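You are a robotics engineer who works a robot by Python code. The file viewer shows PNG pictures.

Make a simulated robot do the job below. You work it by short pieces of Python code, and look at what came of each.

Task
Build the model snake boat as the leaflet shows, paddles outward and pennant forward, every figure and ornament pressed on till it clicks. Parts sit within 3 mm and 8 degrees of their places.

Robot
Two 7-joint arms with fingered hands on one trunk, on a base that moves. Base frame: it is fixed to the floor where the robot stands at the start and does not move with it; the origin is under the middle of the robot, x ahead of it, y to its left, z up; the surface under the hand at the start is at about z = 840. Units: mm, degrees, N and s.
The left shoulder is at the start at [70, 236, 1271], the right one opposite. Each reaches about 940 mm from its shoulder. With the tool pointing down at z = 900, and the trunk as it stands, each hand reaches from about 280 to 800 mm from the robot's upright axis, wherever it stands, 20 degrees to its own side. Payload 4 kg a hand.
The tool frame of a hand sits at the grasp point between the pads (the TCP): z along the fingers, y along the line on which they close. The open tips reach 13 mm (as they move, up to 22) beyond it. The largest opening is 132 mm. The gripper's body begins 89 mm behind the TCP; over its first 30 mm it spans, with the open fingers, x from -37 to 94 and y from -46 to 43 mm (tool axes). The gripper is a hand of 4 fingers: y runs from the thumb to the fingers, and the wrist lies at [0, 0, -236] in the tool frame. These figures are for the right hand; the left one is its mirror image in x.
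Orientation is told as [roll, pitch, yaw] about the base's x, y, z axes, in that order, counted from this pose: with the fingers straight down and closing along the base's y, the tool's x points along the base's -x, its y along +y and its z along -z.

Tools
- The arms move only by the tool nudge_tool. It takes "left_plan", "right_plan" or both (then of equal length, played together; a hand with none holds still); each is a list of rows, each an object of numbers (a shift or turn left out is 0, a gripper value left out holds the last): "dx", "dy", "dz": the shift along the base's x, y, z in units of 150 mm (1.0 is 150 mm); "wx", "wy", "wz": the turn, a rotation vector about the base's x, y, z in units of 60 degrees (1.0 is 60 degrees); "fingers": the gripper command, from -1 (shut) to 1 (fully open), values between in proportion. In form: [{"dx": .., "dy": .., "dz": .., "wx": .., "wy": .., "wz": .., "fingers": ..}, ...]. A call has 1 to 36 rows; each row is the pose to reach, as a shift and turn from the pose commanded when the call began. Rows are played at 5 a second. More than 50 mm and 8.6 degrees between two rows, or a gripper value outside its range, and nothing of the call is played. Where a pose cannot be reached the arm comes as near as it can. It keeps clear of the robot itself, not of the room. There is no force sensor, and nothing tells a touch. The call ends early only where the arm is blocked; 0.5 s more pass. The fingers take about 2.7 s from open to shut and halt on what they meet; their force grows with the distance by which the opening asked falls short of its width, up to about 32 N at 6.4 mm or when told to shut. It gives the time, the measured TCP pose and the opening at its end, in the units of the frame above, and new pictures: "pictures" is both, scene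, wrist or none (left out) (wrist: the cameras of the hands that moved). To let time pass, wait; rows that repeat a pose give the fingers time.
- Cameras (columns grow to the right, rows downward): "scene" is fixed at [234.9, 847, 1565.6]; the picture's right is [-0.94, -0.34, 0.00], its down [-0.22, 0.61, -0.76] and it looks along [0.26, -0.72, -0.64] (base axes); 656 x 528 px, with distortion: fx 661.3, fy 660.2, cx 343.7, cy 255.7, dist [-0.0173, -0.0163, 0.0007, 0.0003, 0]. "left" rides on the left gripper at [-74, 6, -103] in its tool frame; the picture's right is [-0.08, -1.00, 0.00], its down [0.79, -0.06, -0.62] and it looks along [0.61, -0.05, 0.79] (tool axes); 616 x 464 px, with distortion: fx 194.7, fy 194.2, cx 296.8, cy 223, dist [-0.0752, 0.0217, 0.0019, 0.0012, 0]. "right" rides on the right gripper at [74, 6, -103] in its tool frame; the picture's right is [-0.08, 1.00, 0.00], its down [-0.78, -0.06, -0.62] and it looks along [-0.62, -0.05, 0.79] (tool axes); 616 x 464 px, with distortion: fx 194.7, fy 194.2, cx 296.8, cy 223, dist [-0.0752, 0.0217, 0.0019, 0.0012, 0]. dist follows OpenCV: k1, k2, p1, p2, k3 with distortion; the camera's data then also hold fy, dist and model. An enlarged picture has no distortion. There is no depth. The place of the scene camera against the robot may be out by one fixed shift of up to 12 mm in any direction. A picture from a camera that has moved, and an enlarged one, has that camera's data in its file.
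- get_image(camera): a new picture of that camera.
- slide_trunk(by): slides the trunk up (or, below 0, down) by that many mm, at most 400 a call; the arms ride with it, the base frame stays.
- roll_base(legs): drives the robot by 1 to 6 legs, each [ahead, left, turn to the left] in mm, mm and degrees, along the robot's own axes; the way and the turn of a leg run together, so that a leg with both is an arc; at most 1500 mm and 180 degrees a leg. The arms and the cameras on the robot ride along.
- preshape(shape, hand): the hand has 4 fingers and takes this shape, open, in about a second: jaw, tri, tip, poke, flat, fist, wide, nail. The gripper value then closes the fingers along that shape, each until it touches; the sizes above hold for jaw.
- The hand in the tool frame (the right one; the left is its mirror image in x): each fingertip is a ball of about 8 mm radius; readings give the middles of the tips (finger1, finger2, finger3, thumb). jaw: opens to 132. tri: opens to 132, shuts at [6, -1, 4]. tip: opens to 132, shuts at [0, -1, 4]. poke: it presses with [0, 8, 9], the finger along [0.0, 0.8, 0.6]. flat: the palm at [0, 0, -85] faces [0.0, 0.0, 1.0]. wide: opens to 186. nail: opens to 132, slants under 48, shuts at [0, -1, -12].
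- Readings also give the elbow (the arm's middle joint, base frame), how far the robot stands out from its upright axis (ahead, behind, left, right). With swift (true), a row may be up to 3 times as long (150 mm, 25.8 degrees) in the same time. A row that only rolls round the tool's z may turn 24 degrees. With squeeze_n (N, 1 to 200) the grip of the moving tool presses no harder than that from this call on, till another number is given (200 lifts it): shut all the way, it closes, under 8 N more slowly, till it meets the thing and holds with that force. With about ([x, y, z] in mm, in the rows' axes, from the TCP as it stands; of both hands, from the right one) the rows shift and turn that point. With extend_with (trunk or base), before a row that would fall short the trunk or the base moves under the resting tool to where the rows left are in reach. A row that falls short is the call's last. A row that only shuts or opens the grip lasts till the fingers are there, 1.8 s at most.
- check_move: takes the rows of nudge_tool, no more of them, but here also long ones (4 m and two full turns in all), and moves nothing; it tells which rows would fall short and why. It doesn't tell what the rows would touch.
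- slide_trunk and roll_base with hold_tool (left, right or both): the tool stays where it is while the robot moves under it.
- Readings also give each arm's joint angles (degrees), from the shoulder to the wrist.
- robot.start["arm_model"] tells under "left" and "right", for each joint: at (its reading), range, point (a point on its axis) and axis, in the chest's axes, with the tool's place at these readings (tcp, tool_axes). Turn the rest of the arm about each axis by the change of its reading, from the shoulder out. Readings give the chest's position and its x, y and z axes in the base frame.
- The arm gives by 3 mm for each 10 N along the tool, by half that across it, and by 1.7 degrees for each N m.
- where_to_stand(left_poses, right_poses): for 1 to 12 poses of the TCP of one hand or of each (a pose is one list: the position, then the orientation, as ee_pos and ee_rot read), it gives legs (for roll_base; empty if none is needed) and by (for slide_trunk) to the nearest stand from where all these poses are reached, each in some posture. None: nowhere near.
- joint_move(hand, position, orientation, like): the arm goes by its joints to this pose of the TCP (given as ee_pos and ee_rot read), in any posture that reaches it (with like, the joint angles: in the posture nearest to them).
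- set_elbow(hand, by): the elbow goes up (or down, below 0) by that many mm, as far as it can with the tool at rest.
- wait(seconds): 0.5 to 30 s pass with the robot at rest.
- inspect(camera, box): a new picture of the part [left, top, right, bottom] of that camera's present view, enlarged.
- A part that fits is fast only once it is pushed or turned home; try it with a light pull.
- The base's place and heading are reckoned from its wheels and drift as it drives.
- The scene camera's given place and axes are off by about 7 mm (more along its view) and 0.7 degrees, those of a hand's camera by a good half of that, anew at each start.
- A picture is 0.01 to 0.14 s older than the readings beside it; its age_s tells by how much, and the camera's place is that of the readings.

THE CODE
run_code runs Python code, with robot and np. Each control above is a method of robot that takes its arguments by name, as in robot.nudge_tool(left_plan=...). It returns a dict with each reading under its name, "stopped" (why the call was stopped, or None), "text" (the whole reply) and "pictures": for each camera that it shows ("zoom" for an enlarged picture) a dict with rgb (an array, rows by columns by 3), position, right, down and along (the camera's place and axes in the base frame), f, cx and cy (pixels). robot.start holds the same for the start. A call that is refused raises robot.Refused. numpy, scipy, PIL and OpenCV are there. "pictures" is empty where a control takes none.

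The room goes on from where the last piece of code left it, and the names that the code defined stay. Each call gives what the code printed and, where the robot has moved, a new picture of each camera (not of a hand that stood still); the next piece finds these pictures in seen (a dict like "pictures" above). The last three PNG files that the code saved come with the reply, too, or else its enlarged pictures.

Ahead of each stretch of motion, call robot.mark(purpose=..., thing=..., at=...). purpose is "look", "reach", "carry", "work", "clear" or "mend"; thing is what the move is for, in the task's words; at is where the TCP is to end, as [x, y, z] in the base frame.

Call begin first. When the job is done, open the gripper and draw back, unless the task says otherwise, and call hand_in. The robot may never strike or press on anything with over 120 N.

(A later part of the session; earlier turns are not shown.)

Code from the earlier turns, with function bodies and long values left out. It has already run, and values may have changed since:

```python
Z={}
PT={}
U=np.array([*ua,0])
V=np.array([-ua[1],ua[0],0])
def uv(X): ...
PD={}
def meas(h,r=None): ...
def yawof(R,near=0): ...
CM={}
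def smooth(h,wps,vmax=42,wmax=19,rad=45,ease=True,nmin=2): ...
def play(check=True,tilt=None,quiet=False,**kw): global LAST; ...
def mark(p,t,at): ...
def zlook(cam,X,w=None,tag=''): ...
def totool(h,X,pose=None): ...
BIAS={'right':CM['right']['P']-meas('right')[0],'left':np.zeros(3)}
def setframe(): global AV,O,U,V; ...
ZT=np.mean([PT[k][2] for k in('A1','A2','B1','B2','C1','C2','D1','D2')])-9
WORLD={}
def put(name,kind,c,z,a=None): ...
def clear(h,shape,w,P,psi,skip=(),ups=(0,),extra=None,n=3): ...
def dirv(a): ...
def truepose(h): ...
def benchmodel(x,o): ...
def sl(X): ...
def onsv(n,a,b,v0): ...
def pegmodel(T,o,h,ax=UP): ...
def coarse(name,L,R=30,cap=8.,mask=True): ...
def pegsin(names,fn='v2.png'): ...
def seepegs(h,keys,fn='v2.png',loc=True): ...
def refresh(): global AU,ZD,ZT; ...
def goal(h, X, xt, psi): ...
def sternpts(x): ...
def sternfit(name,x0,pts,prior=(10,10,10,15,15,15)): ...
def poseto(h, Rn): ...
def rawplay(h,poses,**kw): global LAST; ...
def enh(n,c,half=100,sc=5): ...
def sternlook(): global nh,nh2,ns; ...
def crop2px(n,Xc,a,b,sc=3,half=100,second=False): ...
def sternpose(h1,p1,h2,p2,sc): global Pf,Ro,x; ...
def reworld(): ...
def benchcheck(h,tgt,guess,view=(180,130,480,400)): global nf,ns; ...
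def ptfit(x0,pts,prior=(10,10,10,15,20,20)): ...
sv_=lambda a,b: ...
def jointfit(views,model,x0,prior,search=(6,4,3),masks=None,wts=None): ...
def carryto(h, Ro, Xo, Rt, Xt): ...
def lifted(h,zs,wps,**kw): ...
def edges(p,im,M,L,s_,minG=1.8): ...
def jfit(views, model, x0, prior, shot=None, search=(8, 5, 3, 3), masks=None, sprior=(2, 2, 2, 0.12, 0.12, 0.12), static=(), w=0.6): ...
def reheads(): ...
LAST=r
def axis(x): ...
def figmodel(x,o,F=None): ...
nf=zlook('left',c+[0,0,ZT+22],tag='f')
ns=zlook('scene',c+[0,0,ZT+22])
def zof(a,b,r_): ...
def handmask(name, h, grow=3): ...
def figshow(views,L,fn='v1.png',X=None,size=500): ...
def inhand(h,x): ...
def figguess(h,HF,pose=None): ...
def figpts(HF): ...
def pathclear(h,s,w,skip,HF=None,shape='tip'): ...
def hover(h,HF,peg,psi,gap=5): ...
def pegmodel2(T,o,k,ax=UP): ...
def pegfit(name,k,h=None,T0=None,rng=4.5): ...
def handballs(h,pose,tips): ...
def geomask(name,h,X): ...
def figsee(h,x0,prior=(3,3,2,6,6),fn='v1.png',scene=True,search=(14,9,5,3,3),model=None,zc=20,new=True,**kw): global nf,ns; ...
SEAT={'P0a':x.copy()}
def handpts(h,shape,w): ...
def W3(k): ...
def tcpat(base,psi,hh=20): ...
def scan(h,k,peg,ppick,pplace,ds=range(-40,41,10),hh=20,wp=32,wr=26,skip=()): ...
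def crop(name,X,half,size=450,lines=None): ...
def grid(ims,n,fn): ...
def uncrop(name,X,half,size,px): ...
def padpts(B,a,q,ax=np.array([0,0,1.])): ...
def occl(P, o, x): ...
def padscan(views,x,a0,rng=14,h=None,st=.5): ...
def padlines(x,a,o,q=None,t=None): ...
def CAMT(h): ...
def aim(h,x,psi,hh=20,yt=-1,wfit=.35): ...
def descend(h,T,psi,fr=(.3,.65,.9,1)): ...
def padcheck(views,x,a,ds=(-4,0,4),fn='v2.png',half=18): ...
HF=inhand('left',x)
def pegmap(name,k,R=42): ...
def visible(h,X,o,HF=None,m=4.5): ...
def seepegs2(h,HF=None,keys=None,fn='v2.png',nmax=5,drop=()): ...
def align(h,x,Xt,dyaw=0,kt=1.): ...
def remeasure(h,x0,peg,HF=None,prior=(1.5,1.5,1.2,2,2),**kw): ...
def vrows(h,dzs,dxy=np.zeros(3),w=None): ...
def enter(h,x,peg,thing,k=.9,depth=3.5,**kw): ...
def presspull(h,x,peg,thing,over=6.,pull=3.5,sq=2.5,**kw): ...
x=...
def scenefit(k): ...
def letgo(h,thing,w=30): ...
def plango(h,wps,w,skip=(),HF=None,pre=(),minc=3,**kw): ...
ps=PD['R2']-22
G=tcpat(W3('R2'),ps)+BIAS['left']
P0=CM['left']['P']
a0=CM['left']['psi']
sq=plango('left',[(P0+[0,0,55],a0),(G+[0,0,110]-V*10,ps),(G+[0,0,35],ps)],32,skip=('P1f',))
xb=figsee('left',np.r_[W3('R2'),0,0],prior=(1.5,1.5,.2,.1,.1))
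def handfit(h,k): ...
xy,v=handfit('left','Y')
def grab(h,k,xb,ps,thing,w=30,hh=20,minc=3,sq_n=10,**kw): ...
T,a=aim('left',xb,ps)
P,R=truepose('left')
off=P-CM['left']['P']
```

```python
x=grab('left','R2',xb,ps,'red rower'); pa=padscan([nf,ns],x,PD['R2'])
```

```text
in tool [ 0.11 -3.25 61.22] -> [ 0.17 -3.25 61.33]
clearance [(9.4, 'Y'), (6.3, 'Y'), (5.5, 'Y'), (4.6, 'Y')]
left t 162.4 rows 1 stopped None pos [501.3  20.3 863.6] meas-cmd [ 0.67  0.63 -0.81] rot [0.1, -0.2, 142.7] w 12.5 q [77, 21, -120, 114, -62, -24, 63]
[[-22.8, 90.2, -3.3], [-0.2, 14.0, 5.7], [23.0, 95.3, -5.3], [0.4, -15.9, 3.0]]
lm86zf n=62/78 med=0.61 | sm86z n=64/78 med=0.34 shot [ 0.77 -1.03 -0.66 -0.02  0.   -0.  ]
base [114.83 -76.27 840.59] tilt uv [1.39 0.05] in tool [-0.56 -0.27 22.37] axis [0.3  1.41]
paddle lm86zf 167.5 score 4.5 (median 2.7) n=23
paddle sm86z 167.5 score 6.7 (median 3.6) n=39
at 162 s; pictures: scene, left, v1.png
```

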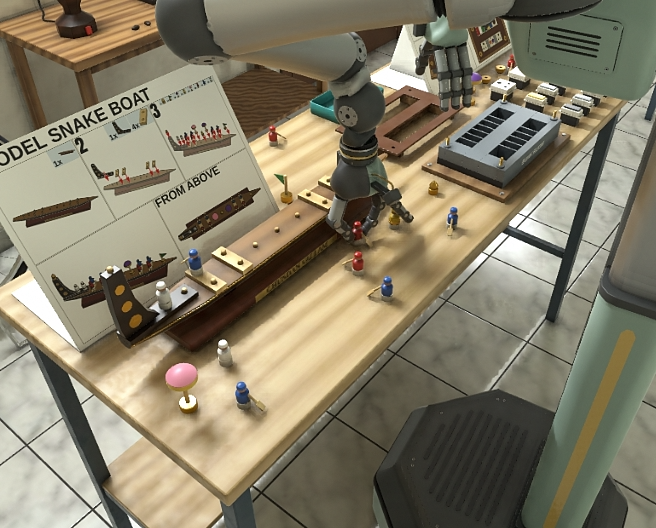

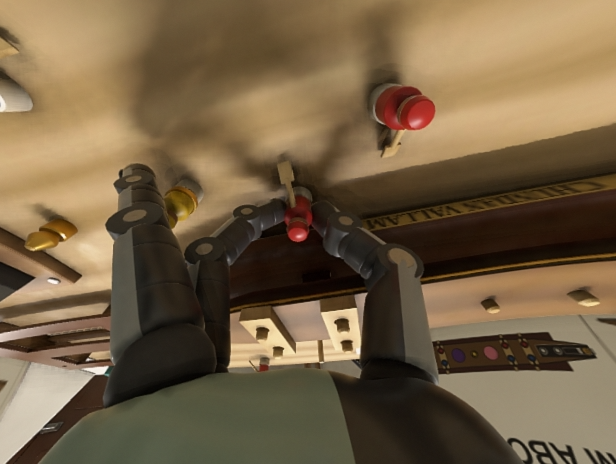

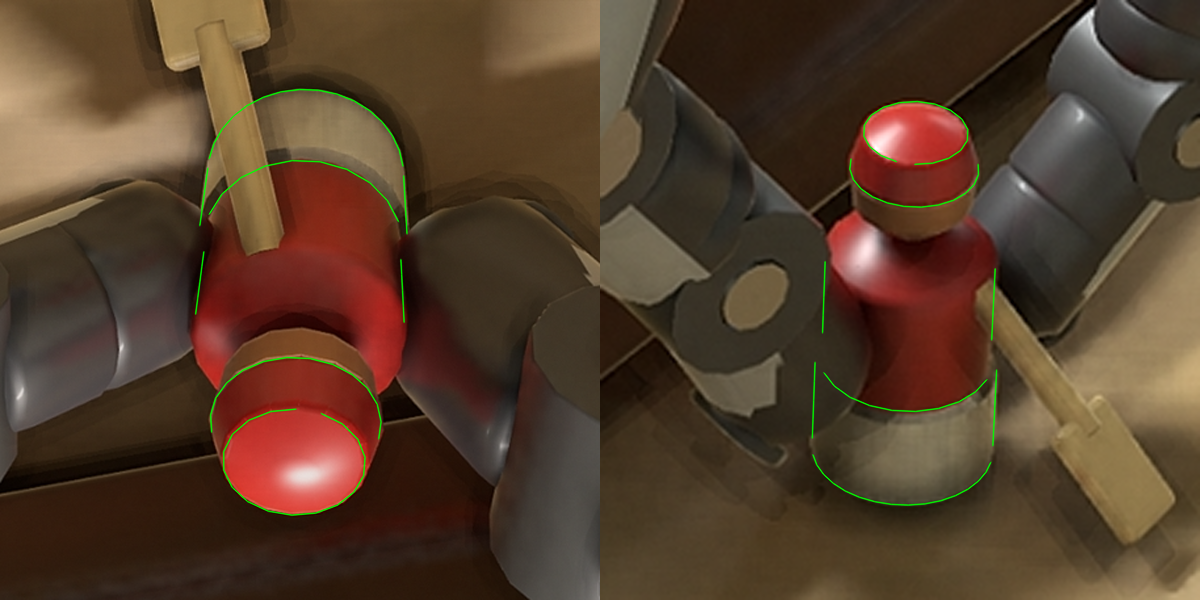

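```python
def carryfig(h,k,x,pa,peg,target,thing,via,near,gap=4.,pre=(4,14),**kw):
    global HF
    HF=inhand(h,x); HF['p']=HF['p']*.5+np.array([0,-1.3,23.7])*.5*(1 if not kw.get('own') else 0)+(HF['p']*.5 if kw.get('own') else 0); HF['pd']=pa-CM[h]['psi']
    psi=(target-HF['pd']-near+180)%360-180+near; H=hover(h,HF,peg,psi,gap)+BIAS[h]; print('psi',psi)
    WORLD.pop(k,None); sq=plango(h,via(CM[h]['P'].copy(),CM[h]['psi'],H,psi)+[(H,psi)],18,skip=(peg,),HF=HF,pre=pre)
    mark('carry',thing,H); play(**{h:sq})
    seepegs2(h,HF,drop=(peg,)); x=figsee(h,figguess(h,HF,truepose(h)),prior=(2,2,1.5,3,3)); print('off peg uv',np.array([(x[:3]-PT[peg])@U,(x[:3]-PT[peg])@V,x[2]-PT[peg][2]])); return x
x=carryfig('left','R2',x,167.5,'P1n',AV+180,'red rower',lambda P0,a0,H,ps:[(P0+[0,0,60],a0),(P0+[0,0,105]-U*40,a0),(H+[0,0,32]-V*12,ps)],150)
pa=padscan([nf,ns],x,AV+180)
```

```text
psi 136.38237766840524
13 rows
clearance [(6.1, 'Y'), (6.7, 'Y'), (10.4, 'Y'), (33.8, 'D'), (44.8, 'D'), (55.8, 'hull'), (53.5, 'hull'), (52.0, 'hull'), (46.2, 'B'), (37.4, 'P2n'), (31.8, 'Bl2'), (22.3, 'Bl2'), (12.1, 'A')]
left t 165.6 rows 13 stopped None pos [643.1 255.1 942.1] meas-cmd [ 0.23  0.17 -0.57] rot [0.0, -0.1, 136.4] w 9.9 q [93, 61, -121, 111, -63, -8, 14]
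joint shift [-0.7  0.1 -0.5]
localize lm87 [-0.73  0.01 -0.5   0.    0.02 -0.  ] res {'P0b': [-0.1, -0.1]}
lm87zf n=59/78 med=0.67 | sm87z n=58/78 med=0.51 | pegs [-0.  -0.3] shot [-1.72  0.08  0.95  0.01  0.02  0.03]
base [-155.43  -18.45  920.22] tilt uv [ 5.03 -2.71] in tool [ 0.65 -2.84 22.79] axis [-0.48  5.7 ]
off peg uv [-0.19 -0.32  5.39]
paddle lm87zf 165.1 score 5.0 (median 2.4) n=26
paddle sm87z 164.1 score 6.9 (median 3.3) n=40
at 166 s; pictures: scene, left, v2.png, v1.png
```

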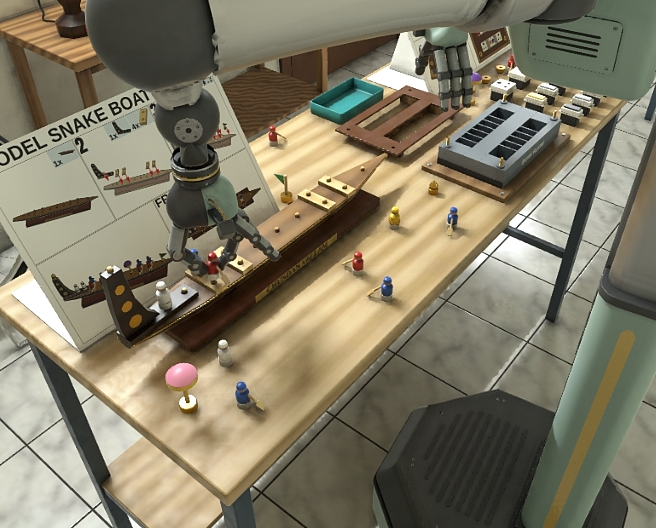

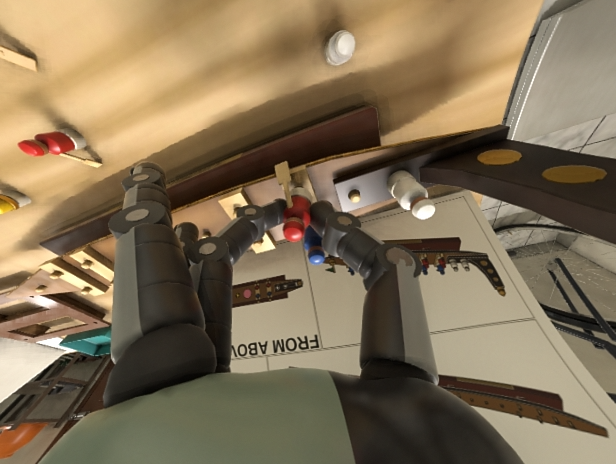

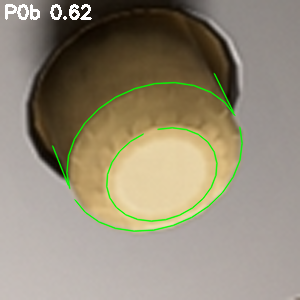

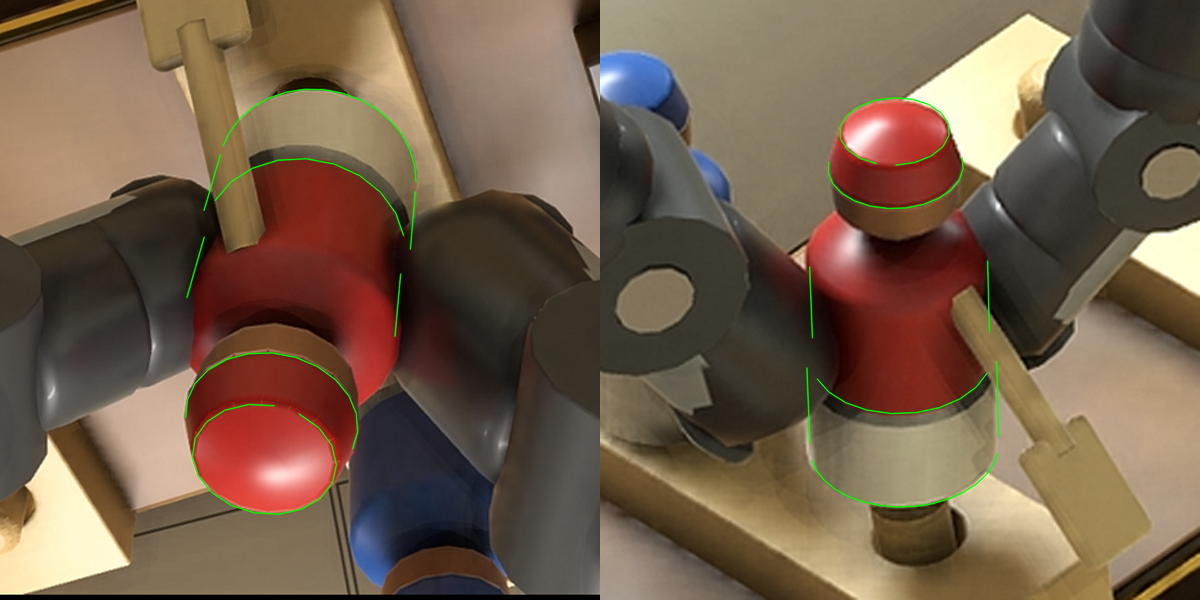

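```python
print(LAST['left_fingertips'])
x0=align('left',x,PT['P1n']+[0,0,2.2],dyaw=-3.5)
HF=inhand('left',x0) if False else HF
x=remeasure('left',x0,'P1n',HF); pa=padscan([nf,ns],x,AV+180); print(LAST['left_fingertips'])
```

```text
[[-23.3, 86.7, -0.1], [0.1, 11.2, 5.2], [22.4, 78.3, 3.1], [0.3, -14.9, 3.3]]
left t 166.4 stopped None pos [646.0, 257.6, 940.0] meas-cmd [1.22 1.37 0.35] rot [6.0, -0.4, 132.6] w 9.9
joint shift [-0.1 -0.9 -0.1]
localize lm88 [-0.33 -0.9  -0.01 -0.02  0.01 -0.01] res {'P0b': [-0.1, 0.0]}
lm88zf n=58/78 med=0.52 | sm88z n=59/78 med=0.32 | pegs [-0.3 -1.3] shot [ 0.07 -1.15 -0.32 -0.    0.02  0.03]
base [-155.9   -16.85  916.61] tilt uv [-0.13 -0.17] in tool [-0.5  -2.18 22.96] axis [-0.63  5.97]
off peg uv [-0.66  1.28  1.77]
paddle lm88zf 161.6 score 4.7 (median 2.3) n=24
paddle sm88z 161.1 score 5.8 (median 3.1) n=40
[[-23.3, 86.7, -0.1], [0.1, 11.2, 5.2], [23.3, 78.9, 3.9], [0.3, -14.9, 3.3]]
at 166 s; pictures: scene, left, v2.png, v1.png
```

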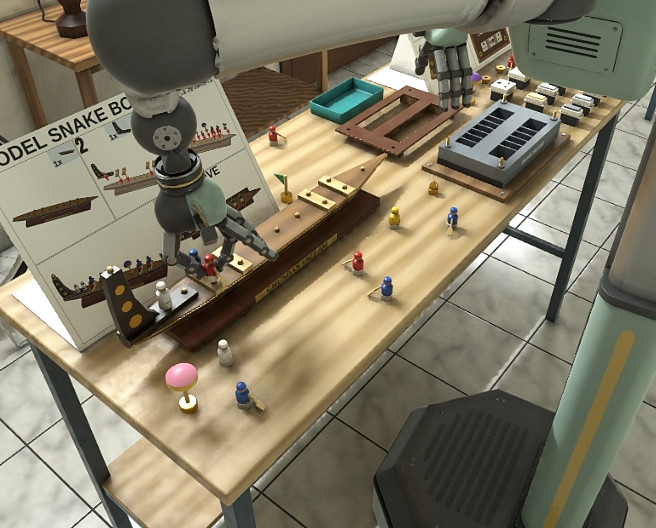

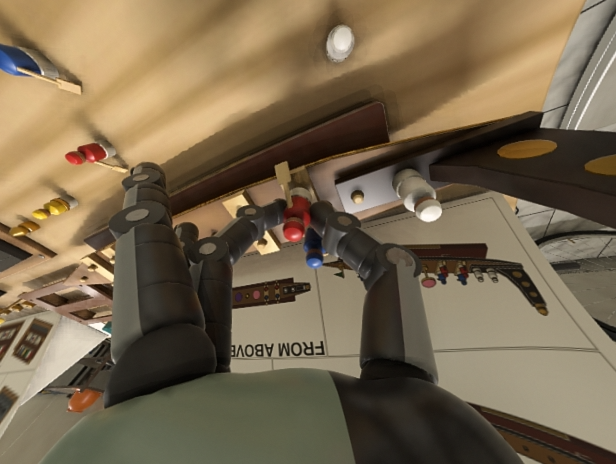

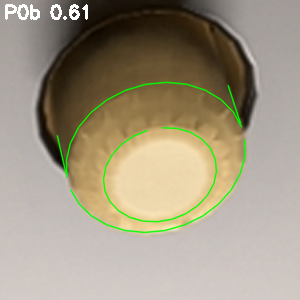

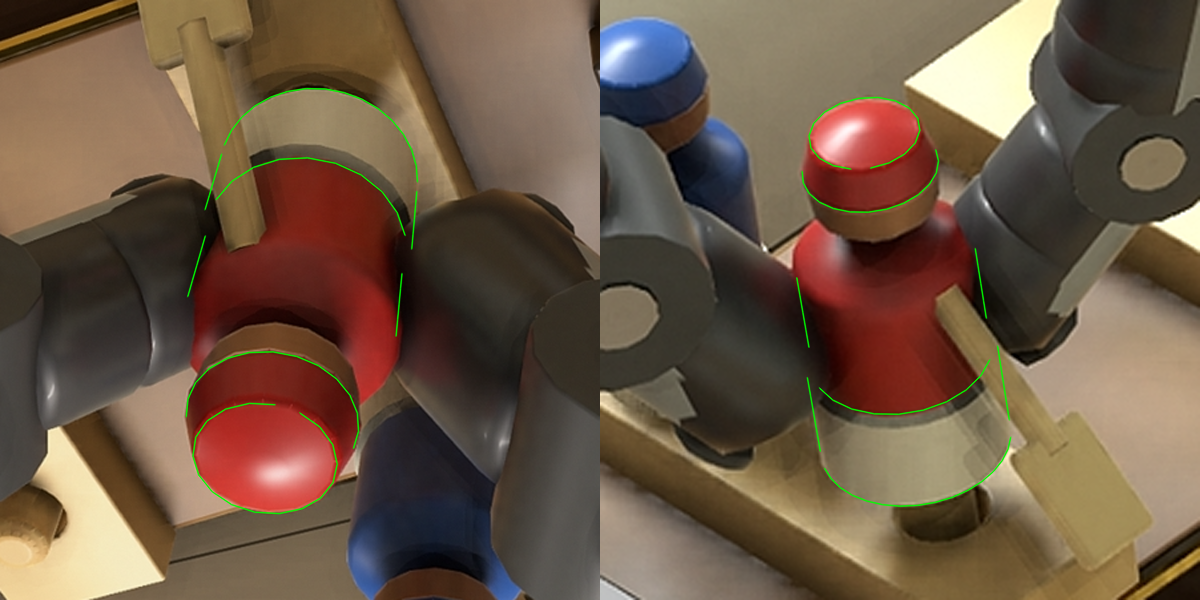

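```python
def enter(h,x,peg,thing,k=.9,depth=3.5,**kw):
    d=(PT[peg]-x[:3])*[k,k,0]; g=x[2]-PT[peg][2]; mark('carry',thing,CM[h]['P']+d+[0,0,-g-7])
    zs_=[-max(g-1.2,0),-g-depth/2,-g-depth]
    if np.linalg.norm(d)>.7: zs_=[-max(g-1.8,0)]+zs_
    rawplay(h,vrows(h,zs_,d))
    x=figsee(h,np.r_[x[:3]+d+[0,0,-g-depth*.5],x[3:]],prior=(1,1,3,2,2),search=(20,14,9,5,3,3),**kw); print('depth %.1f'%(PT[peg][2]-x[2])); return x
x=enter('left',x,'P1n','red rower',k=.85)
if PT['P1n'][2]-x[2]>2: x=presspull('left',x,'P1n','red rower'); padscan([nf,ns],x,AV+180)
```

```text
left t 167.7 stopped None pos [644.0, 256.3, 934.5] meas-cmd [0.43 0.24 0.12] rot [6.0, -0.4, 132.6] w 9.9
lm89zf n=60/78 med=0.37 | sm89z n=60/78 med=0.30 shot [-0.06 -0.08  0.36 -0.    0.01 -0.  ]
base [-155.1   -17.87  911.76] tilt uv [-0.39 -1.33] in tool [ 0.23 -2.73 22.93] axis [-1.76  6.28]
depth 3.1
left t 168.7 stopped None pos [644.6, 256.4, 929.6] meas-cmd [1.03 0.34 5.15] rot [5.8, -0.2, 132.6] w 10.4
lm90zf n=45/78 med=0.89 | sm90z n=61/78 med=0.32 shot [ 0.44 -0.48  7.54  1.44  1.35  0.  ]
base [-155.37  -17.7   907.91] tilt uv [0.17 0.04] in tool [ 3.76 -2.75 26.5 ] axis [-2.06  5.94]
pressed depth 6.9 [[-23.3, 86.7, -0.1], [0.1, 11.2, 5.2], [23.3, 78.9, 3.9], [0.3, -14.9, 3.3]]
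left t 170.0 stopped None pos [644.0, 257.5, 933.3] meas-cmd [ 0.43  1.44 -0.65] rot [6.0, -0.6, 132.6] w 10.4
lm91zf n=61/78 med=0.53 | sm91z n=62/78 med=0.32 shot [-0.72 -0.15 -0.4  -0.02  0.01 -0.  ]
base [-155.27  -17.63  907.71] tilt uv [0.39 0.59] in tool [ 1.73 -2.96 25.01] axis [0.11 6.07]
pulled: rise -0.20 HOLDS
paddle lm91zf 161.6 score 5.4 (median 2.5) n=26
paddle sm91z 161.1 score 7.5 (median 3.8) n=40
at 170 s; pictures: scene, left, v3.png, v1.png
```

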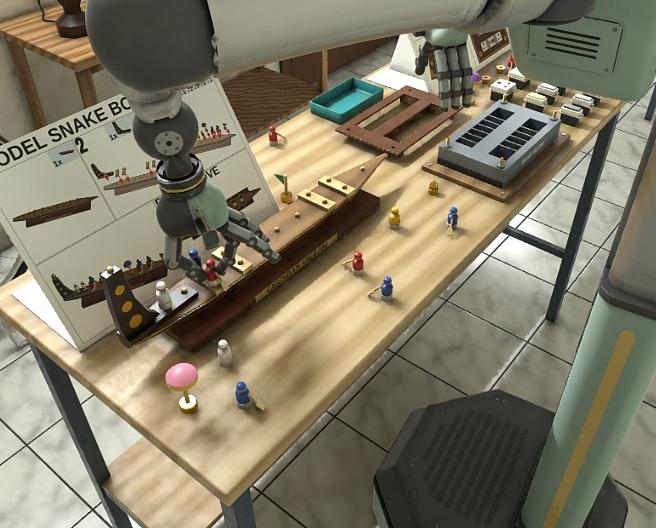

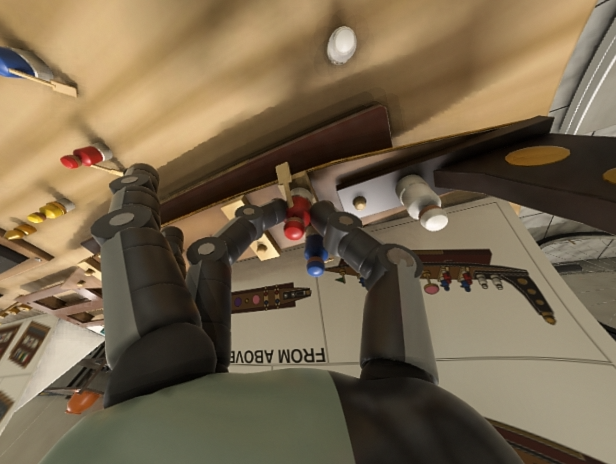

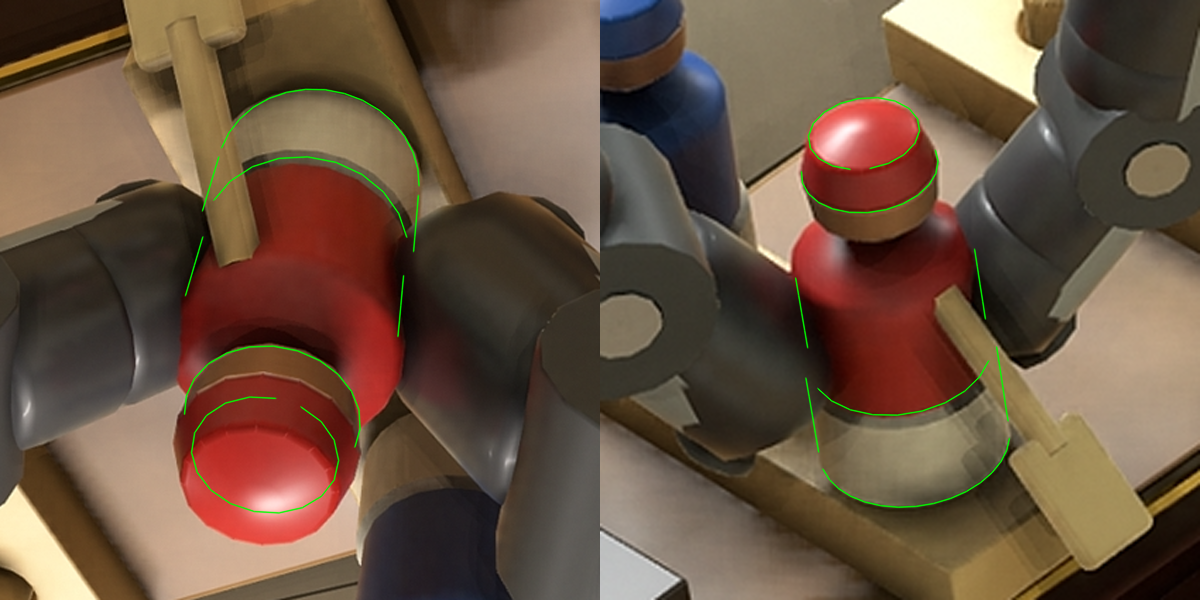

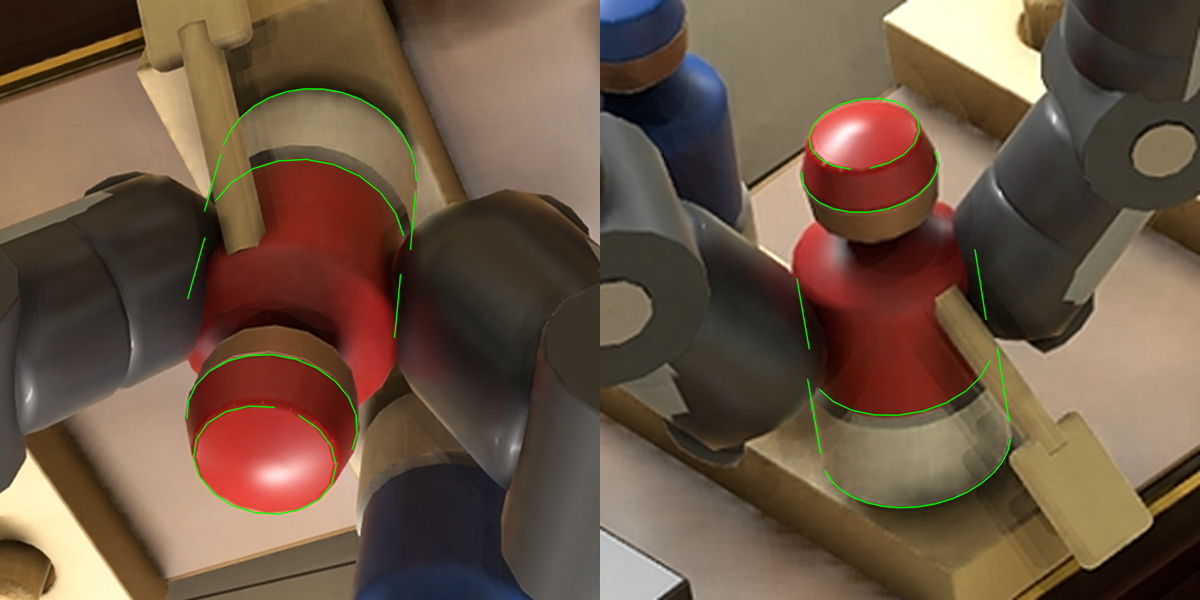

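```python
SEAT['P1n']=x.copy(); put('R2','fig',x[:2],907.5,AV+180)
scan('left','Bl3','P2f',PD['Bl3']+180,161.15,ds=(-35,-30,-25,-20,-10,0,10,20),wr=30)
scan('left','R1','P2n',PD['R1'],161.15,ds=(-30,-25,-20,-10,0,10,20,25,30),wr=30,skip=('Bl3',))
```

```text
Bl3 P2f -35 [(48.6, 'R1'), (78.8, 'Y')] [(11.2, 'B'), (11.3, 'Bl2')]
Bl3 P2f -30 [(44.3, 'R1'), (72.6, 'Y')] [(8.8, 'Bl2'), (11.8, 'B')]
Bl3 P2f -25 [(39.8, 'R1'), (67.8, 'Y')] [(6.7, 'Bl2'), (12.3, 'B')]
Bl3 P2f -20 [(35.1, 'R1'), (63.8, 'Y')] [(4.8, 'Bl2'), (12.5, 'B')]
Bl3 P2f -10 [(23.6, 'R1'), (62.0, 'Y')] [(4.9, 'Bl2'), (13.0, 'B')]
Bl3 P2f 0 [(12.4, 'R1'), (67.1, 'Y')] [(4.3, 'Bl2'), (13.2, 'B')]
Bl3 P2f 10 [(2.1, 'R1'), (60.0, 'plinth')] [(4.8, 'Bl2'), (13.2, 'B')]
Bl3 P2f 20 [(-5.3, 'R1'), (50.5, 'plinth')] [(5.3, 'Bl2'), (12.9, 'B')]
R1 P2n -30 [(6.3, 'plinth'), (12.8, 'hull')] [(9.1, 'R2'), (12.1, 'B')]
R1 P2n -25 [(11.5, 'plinth'), (19.8, 'hull')] [(7.1, 'R2'), (12.5, 'B')]
R1 P2n -20 [(17.8, 'plinth'), (27.3, 'hull')] [(5.1, 'R2'), (12.8, 'B')]
R1 P2n -10 [(33.0, 'plinth'), (41.9, 'hull')] [(5.2, 'R2'), (13.2, 'B')]
R1 P2n 0 [(46.6, 'plinth'), (53.6, 'P3n')] [(4.5, 'R2'), (13.4, 'B')]
R1 P2n 10 [(56.5, 'hull'), (56.6, 'Ppur')] [(5.2, 'R2'), (13.4, 'B')]
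R1 P2n 20 [(55.1, 'plinth'), (56.5, 'hull')] [(5.4, 'R2'), (13.1, 'B')]
R1 P2n 25 [(52.2, 'plinth'), (55.9, 'hull')] [(7.4, 'R2'), (12.9, 'B')]
R1 P2n 30 [(49.5, 'plinth'), (51.9, 'hull')] [(9.6, 'R2'), (12.3, 'B')]
at 170 s; pictures: none, as the robot has not moved
```

```python
ps=PD['Bl3']+180-30; G=tcpat(W3('Bl3'),ps)+BIAS['left']; P0=CM['left']['P']; a0=CM['left']['psi']
sq=plango('left',[(P0+[0,0,55],a0),(G+[0,0,95]-U*15,ps),(G+[0,0,35],ps)],32,skip=('P1n',))
letgo('left','red rower',32); print(LAST['left_fingertips'])
mark('reach','blue rower',G); play(left=sq,tilt=[0,0,0])
print(LAST['left_fingertips'])
xb=figsee('left',np.r_[W3('Bl3'),0,0],prior=(1.5,1.5,.2,.1,.1)); padscan([nf,ns],xb,PD['Bl3'])
```

```text
10 rows
clearance [(9.1, 'R2'), (19.8, 'R2'), (30.5, 'R2'), (62.8, 'R2'), (81.2, 'R1'), (72.6, 'R1'), (68.1, 'Bl3'), (43.9, 'Bl3'), (21.7, 'Bl3'), (11.9, 'Bl3')]
left t 172.0 stopped None pos [644.1, 257.3, 935.7] meas-cmd [0.53 1.24 0.75] rot [6.0, -0.5, 132.6] w 31.3
[[-22.7, 101.3, -9.8], [0.2, 23.9, 4.5], [23.2, 100.9, -10.9], [0.1, -26.7, 3.7]]
left t 174.2 rows 10 stopped None pos [451.3 165.  966.3] meas-cmd [38.57 31.51 64.86] rot [1.6, -0.8, 157.1] w 31.3 q [81, 54, -113, 144, -74, -26, 74]
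[[-22.7, 101.3, -9.8], [0.2, 23.9, 4.5], [23.2, 100.9, -10.9], [0.1, -26.7, 3.7]]
lm93zf n=76/78 med=0.51 | sm93z n=76/78 med=0.50 shot [-1.46  0.14 -0.13  0.01  0.02 -0.  ]
base [  33.84 -196.79  841.35] tilt uv [0.03 0.04] in tool [-19.77  37.94 126.19] axis [-0.78  1.62]
paddle lm93zf 11.7 score 5.8 (median 3.2) n=38
paddle sm93z 12.2 score 7.0 (median 5.2) n=39
at 174 s; pictures: scene, left, v1.png
```

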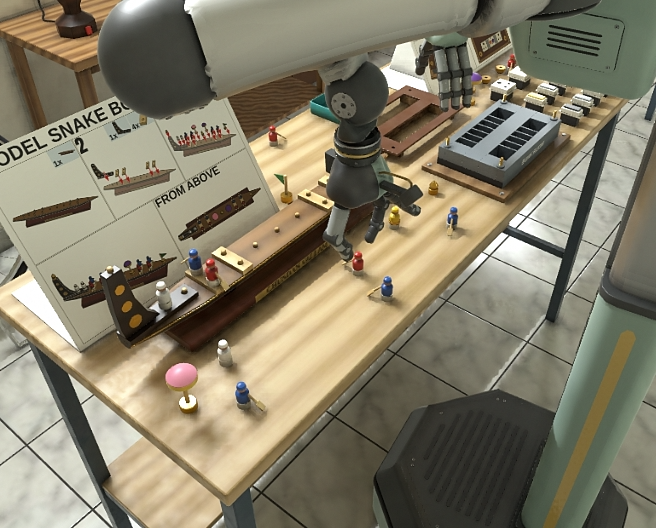

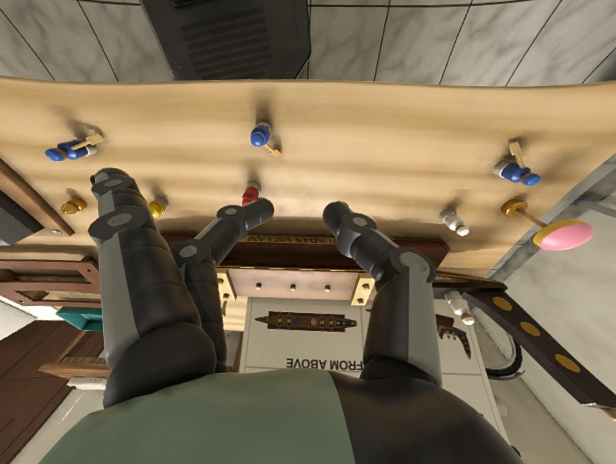

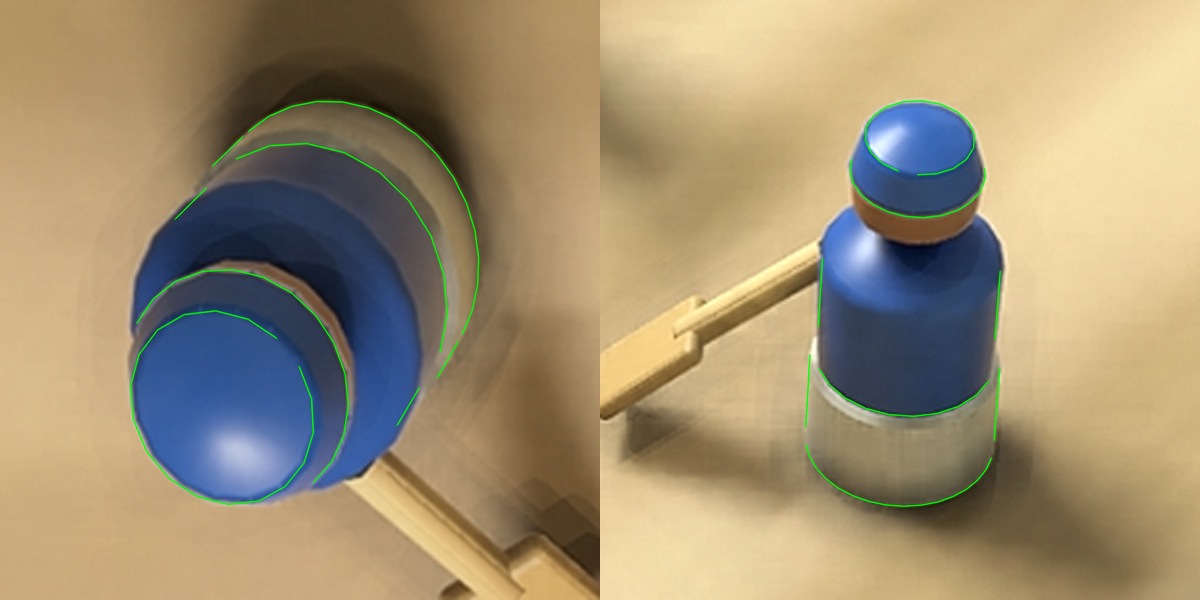

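```python
print(LAST['text']); print([ (np.round(q[0],1).tolist(),round(q[1],1)) for q in sq]); print([j['range'] for j in robot.start['arm_model']['left']['joints']] if 'joints' in robot.start['arm_model']['left'] else robot.start['arm_model']['left'])
```

```text
time_s: 174.2
left_ee_pos: [451.3, 165.0, 966.3]
left_ee_rot: [1.6, -0.8, 157.1]
left_width: 31.3
left_shape: tip
left_fingertips: [[-22.7, 101.3, -9.8], [0.2, 23.9, 4.5], [23.2, 100.9, -10.9], [0.1, -26.7, 3.7]]
left_joint angles: [80.7, 54.1, -112.6, 143.9, -74.3, -26.2, 74.0]
left_elbow: [529.1, 435.8, 1346.9]
left hand out of reach, approached as far as the arm can: row 7 (row 7: joint 4 at its end (1 is at the shoulder); short by 8.0 mm and 1.0 degrees)
right_ee_pos: [447.6, -291.7, 1000.5]
right_ee_rot: [0.1, -0.2, 39.8]
right_width: 131.8
right_shape: jaw
right_fingertips: [[23.1, 74.0, 5.5], [-0.3, 73.7, 6.1], [-22.9, 73.8, 5.5], [0.2, -76.4, 4.1]]
right_joint angles: [102.0, 50.8, -124.6, 137.4, -66.6, -13.0, 31.7]
right_elbow: [370.0, -539.6, 1428.5]
left joints allow a turn about the tool's z of: [240.0, -100.0]
trunk travel left (down, up): [-874.0, 66.0]
robot x, y, heading: [159.2, -3.1, -10.1]
stands out: [411.0, 288.0, 576.0, 567.0]
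chest position: [157.2, -5.1, 1395.4]
chest axes: [[0.9848, -0.1739, -0.0026], [0.1739, 0.9848, -0.0002], [0.0026, -0.0002, 1.0]]
[([643.6, 256.1, 952.8], 132.9), ([630.3, 249.7, 983.9], 134.6), ([593.1, 231.9, 982.8], 139.3), ([555.9, 214.0, 978.3], 144.1), ([518.7, 196.2, 973.8], 148.8), ([481.5, 178.3, 969.2], 153.6), ([444.4, 160.5, 964.5], 158.3), ([417.0, 143.4, 941.5], 161.6), ([413.8, 136.7, 914.9], 161.7), ([412.7, 133.5, 901.4], 161.7)]
{'at': [-21.13, 142.85, 21.4, 101.4, -67.16, 44.6, -138.64], 'range': [[-66.0, 170.0], [-23.0, 147.0], [-147.0, 147.0], [2.0, 144.0], [-84.0, 84.0], [-115.0, 115.0], [-172.0, 172.0]], 'point': [[66.1, 161.3, 0.6], [66.1, 234.6, 0.7], [95.8, 297.4, 78.3], [194.9, 435.0, 255.4], [454.2, 338.5, 201.3], [490.9, 379.9, 145.6], [491.2, 379.9, 90.6]], 'axis': [[0.0, -1.0, -0.0007], [0.9338, 0.0003, -0.3577], [-0.2851, -0.6033, -0.7448], [0.1397, 0.7426, -0.655], [-0.4669, -0.5339, -0.7049], [-0.7505, 0.6608, -0.0035], [-0.0052, -0.0007, 1.0]], 'slides': [False, False, False, False, False, False, False], 'tcp': [492.2, 380.1, -90.7], 'tool_axes': [[-1.0, 0.0, -0.0052], [0.0, 1.0, 0.0007], [0.0052, 0.0007, -1.0]]}
at 174 s; pictures: none, as the robot has not moved
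```

```python
print(robot.check_move(left_plan=[{'dz':0.}])['text']); print('---')
c=robot.check_move(left_plan=[{'dz':.1},{'dz':.2}]); print(c['text']); print({k:v for k,v in c.items() if k not in('text','pictures')}); print('---')
print(robot.check_move(left_plan=[{'dz':-.2,'dx':-.1,'dy':-.1},{'dz':-.43,'dx':-.26,'dy':-.21}])['text'])
```

```text
every row is in reach
left fingertips at the last pose, as now bent (base frame): [[392.0, 81.0, 978.0], [442.0, 142.0, 961.0], [434.0, 63.0, 979.0], [462.0, 189.0, 960.0]]
---
left hand would fall short: row 1, 2 (row 1: joint 4, 5 at its end (1 is at the shoulder); short by 12.0 mm and 0.0 degrees; the last pose is in reach with the trunk moved by 50.0 mm; with extend_with the robot looks for a place from which the rows are in reach)
left fingertips at the last pose, as now bent (base frame): [[392.0, 81.0, 1008.0], [442.0, 142.0, 991.0], [434.0, 63.0, 1009.0], [462.0, 189.0, 990.0]]
{'stopped': None, 'left hand would fall short': 'row 1, 2 (row 1: joint 4, 5 at its end (1 is at the shoulder); short by 12.0 mm and 0.0 degrees; the last pose is in reach with the trunk moved by 50.0 mm; with extend_with the robot looks for a place from which the rows are in reach)', 'left fingertips at the last pose, as now bent (base frame)': [[392.0, 81.0, 1008.0], [442.0, 142.0, 991.0], [434.0, 63.0, 1009.0], [462.0, 189.0, 990.0]]}
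---
every row is in reach
left fingertips at the last pose, as now bent (base frame): [[353.0, 49.0, 914.0], [403.0, 111.0, 896.0], [395.0, 31.0, 914.0], [423.0, 157.0, 896.0]]
at 174 s; pictures: scene
```

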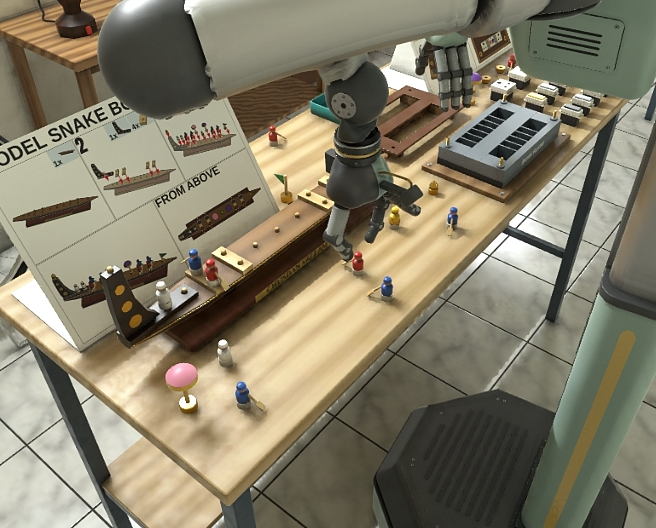

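```python
def reachd(h,P):
    S=np.array(LAST['chest position'])+np.array([66.1,234.6*(1 if h=='left' else -1),.7])@np.array(LAST['chest axes']); return np.linalg.norm(np.array(P)+[0,0,236]-S)
_play0=play
def play(**kw):
    for h in('left','right'):
        if h in kw:
            d=min(reachd(h,q[0]) for q in kw[h]); assert d>kw.get('dmin',347),('too near shoulder',d)
    kw.pop('dmin',None); r=_play0(**kw)
    if 'out of reach' in r['text']: print(r['text']); raise RuntimeError('fell short')
    return r
P,R=meas('left'); print(reachd('left',P)); CM['left']=dict(P=P-[.6,.7,.3],R=R,psi=yawof(R,157))
sq=plango('left',[(G+[0,0,66]+[14,12,0],ps),(G+[0,0,35],ps)],32); print([round(reachd('left',q[0])) for q in sq])
mark('reach','blue rower',G); play(left=sq,tilt=[0,0,0],dmin=339)
xb=figsee('left',np.r_[W3('Bl3'),0,0],prior=(1.5,1.5,.2,.1,.1)); padscan([nf,ns],xb,PD['Bl3'])
```

```text
274.480239122842
4 rows
clearance [(57.9, 'Bl3'), (32.8, 'Bl3'), (18.2, 'Bl3'), (11.9, 'Bl3')]
[279, 290, 302, 309]
Traceback (most recent call last):
  File "code139", line 13, in <module>
    mark('reach','blue rower',G); play(left=sq,tilt=[0,0,0],dmin=339)
                                  ~~~~^^^^^^^^^^^^^^^^^^^^^^^^^^^^^^^
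  File "code139", line 7, in play
    d=min(reachd(h,q[0]) for q in kw[h]); assert d>kw.get('dmin',347),('too near shoulder',d)
                                                 ^^^^^^^^^^^^^^^^^^^^
AssertionError: ('too near shoulder', np.float64(278.53265423714015))
at 174 s; pictures: none, as the robot has not moved
```

```python
def play(**kw):
    dmin=kw.pop('dmin',285)
    for h in('left','right'):
        if h in kw:
            d=min(reachd(h,q[0]) for q in kw[h]); assert d>dmin,('too near shoulder',d)
    r=_play0(**kw)
    if 'out of reach' in r['text']: print(r['text']); raise RuntimeError('fell short')
    return r
mark('reach','blue rower',G); play(left=sq,tilt=[0,0,0],dmin=276)
xb=figsee('left',np.r_[W3('Bl3'),0,0],prior=(1.5,1.5,.2,.1,.1)); padscan([nf,ns],xb,PD['Bl3'])
```

```text
left t 175.5 rows 4 stopped None pos [413.5 133.  899. ] meas-cmd [ 0.77 -0.49 -2.44] rot [0.1, -0.2, 162.1] w 31.3 q [72, 40, -121, 138, -69, -40, 86]
lm94zf n=76/78 med=0.75 | sm94z n=63/78 med=0.42 shot [ 0.13 -0.2   1.66  0.05 -0.01 -0.  ]
base [  33.89 -196.87  841.34] tilt uv [-0.12  0.32] in tool [-0.47 -2.45 59.32] axis [ 0.11 -0.06]
paddle lm94zf 1.7 score 5.2 (median 3.3) n=11
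paddle sm94z 11.2 score 7.0 (median 5.0) n=39
at 176 s; pictures: scene, left, v1.png
```

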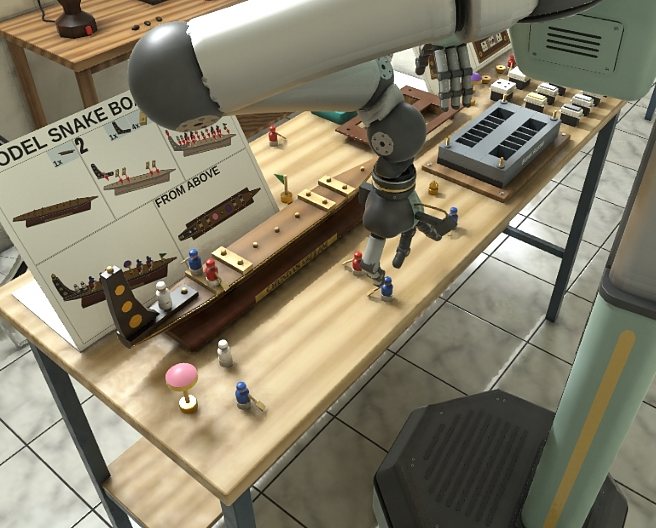

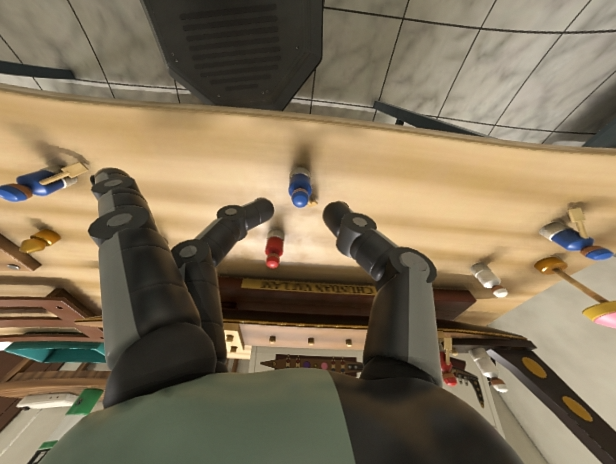

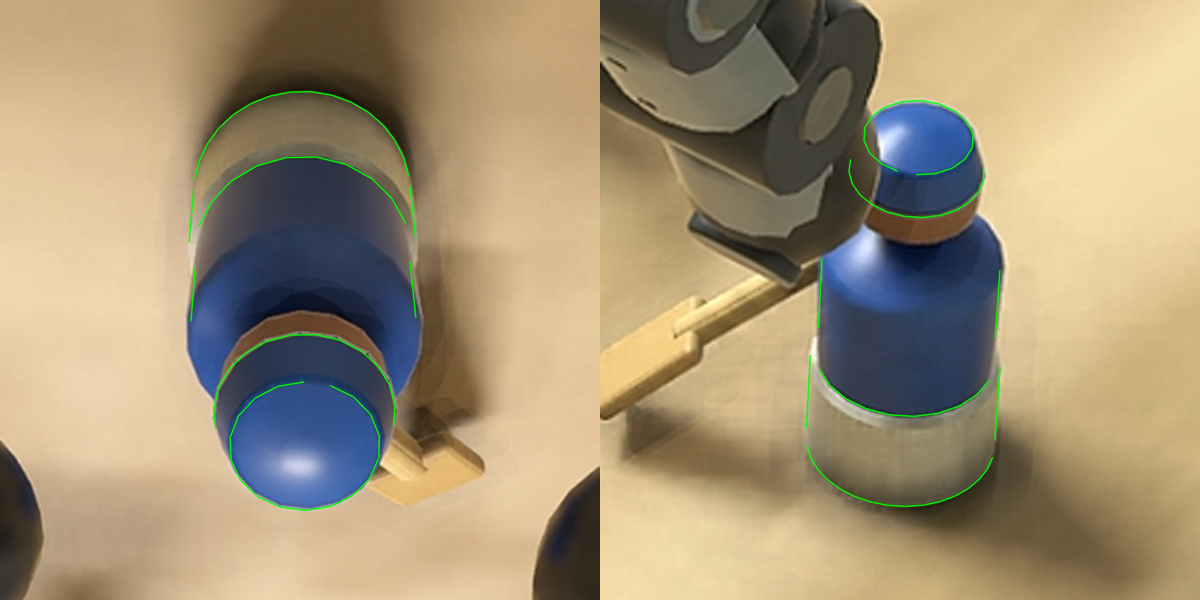

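```python
x=grab('left','Bl3',xb,ps,'blue rower',w=32,hh=21); padcheck([nf,ns],x,PD['Bl3'])
```

```text
in tool [-0.47 -2.45 59.32] -> [-0.72 -2.42 58.77]
clearance [(52.6, 'R1'), (49.7, 'R1'), (47.2, 'R1'), (45.6, 'R1')]
left t 178.3 rows 1 stopped None pos [413.  135.8 866.4] meas-cmd [ 0.73  0.72 -1.57] rot [-0.1, 0.2, 161.5] w 14.8 q [68, 41, -122, 132, -64, -43, 78]
[[-23.0, 92.5, -3.7], [0.5, 14.9, 4.4], [22.4, 91.1, -3.4], [0.6, -15.8, 3.4]]
lm96zf n=63/78 med=0.67 | sm96z n=44/78 med=0.37 shot [-0.3  -1.95 -0.49 -0.   -0.02 -0.  ]
base [  33.49 -196.63  841.35] tilt uv [0.25 0.44] in tool [ 0.63 -2.13 24.59] axis [0.65 0.15]
at 178 s; pictures: scene, left, v1.png, v2.png
```

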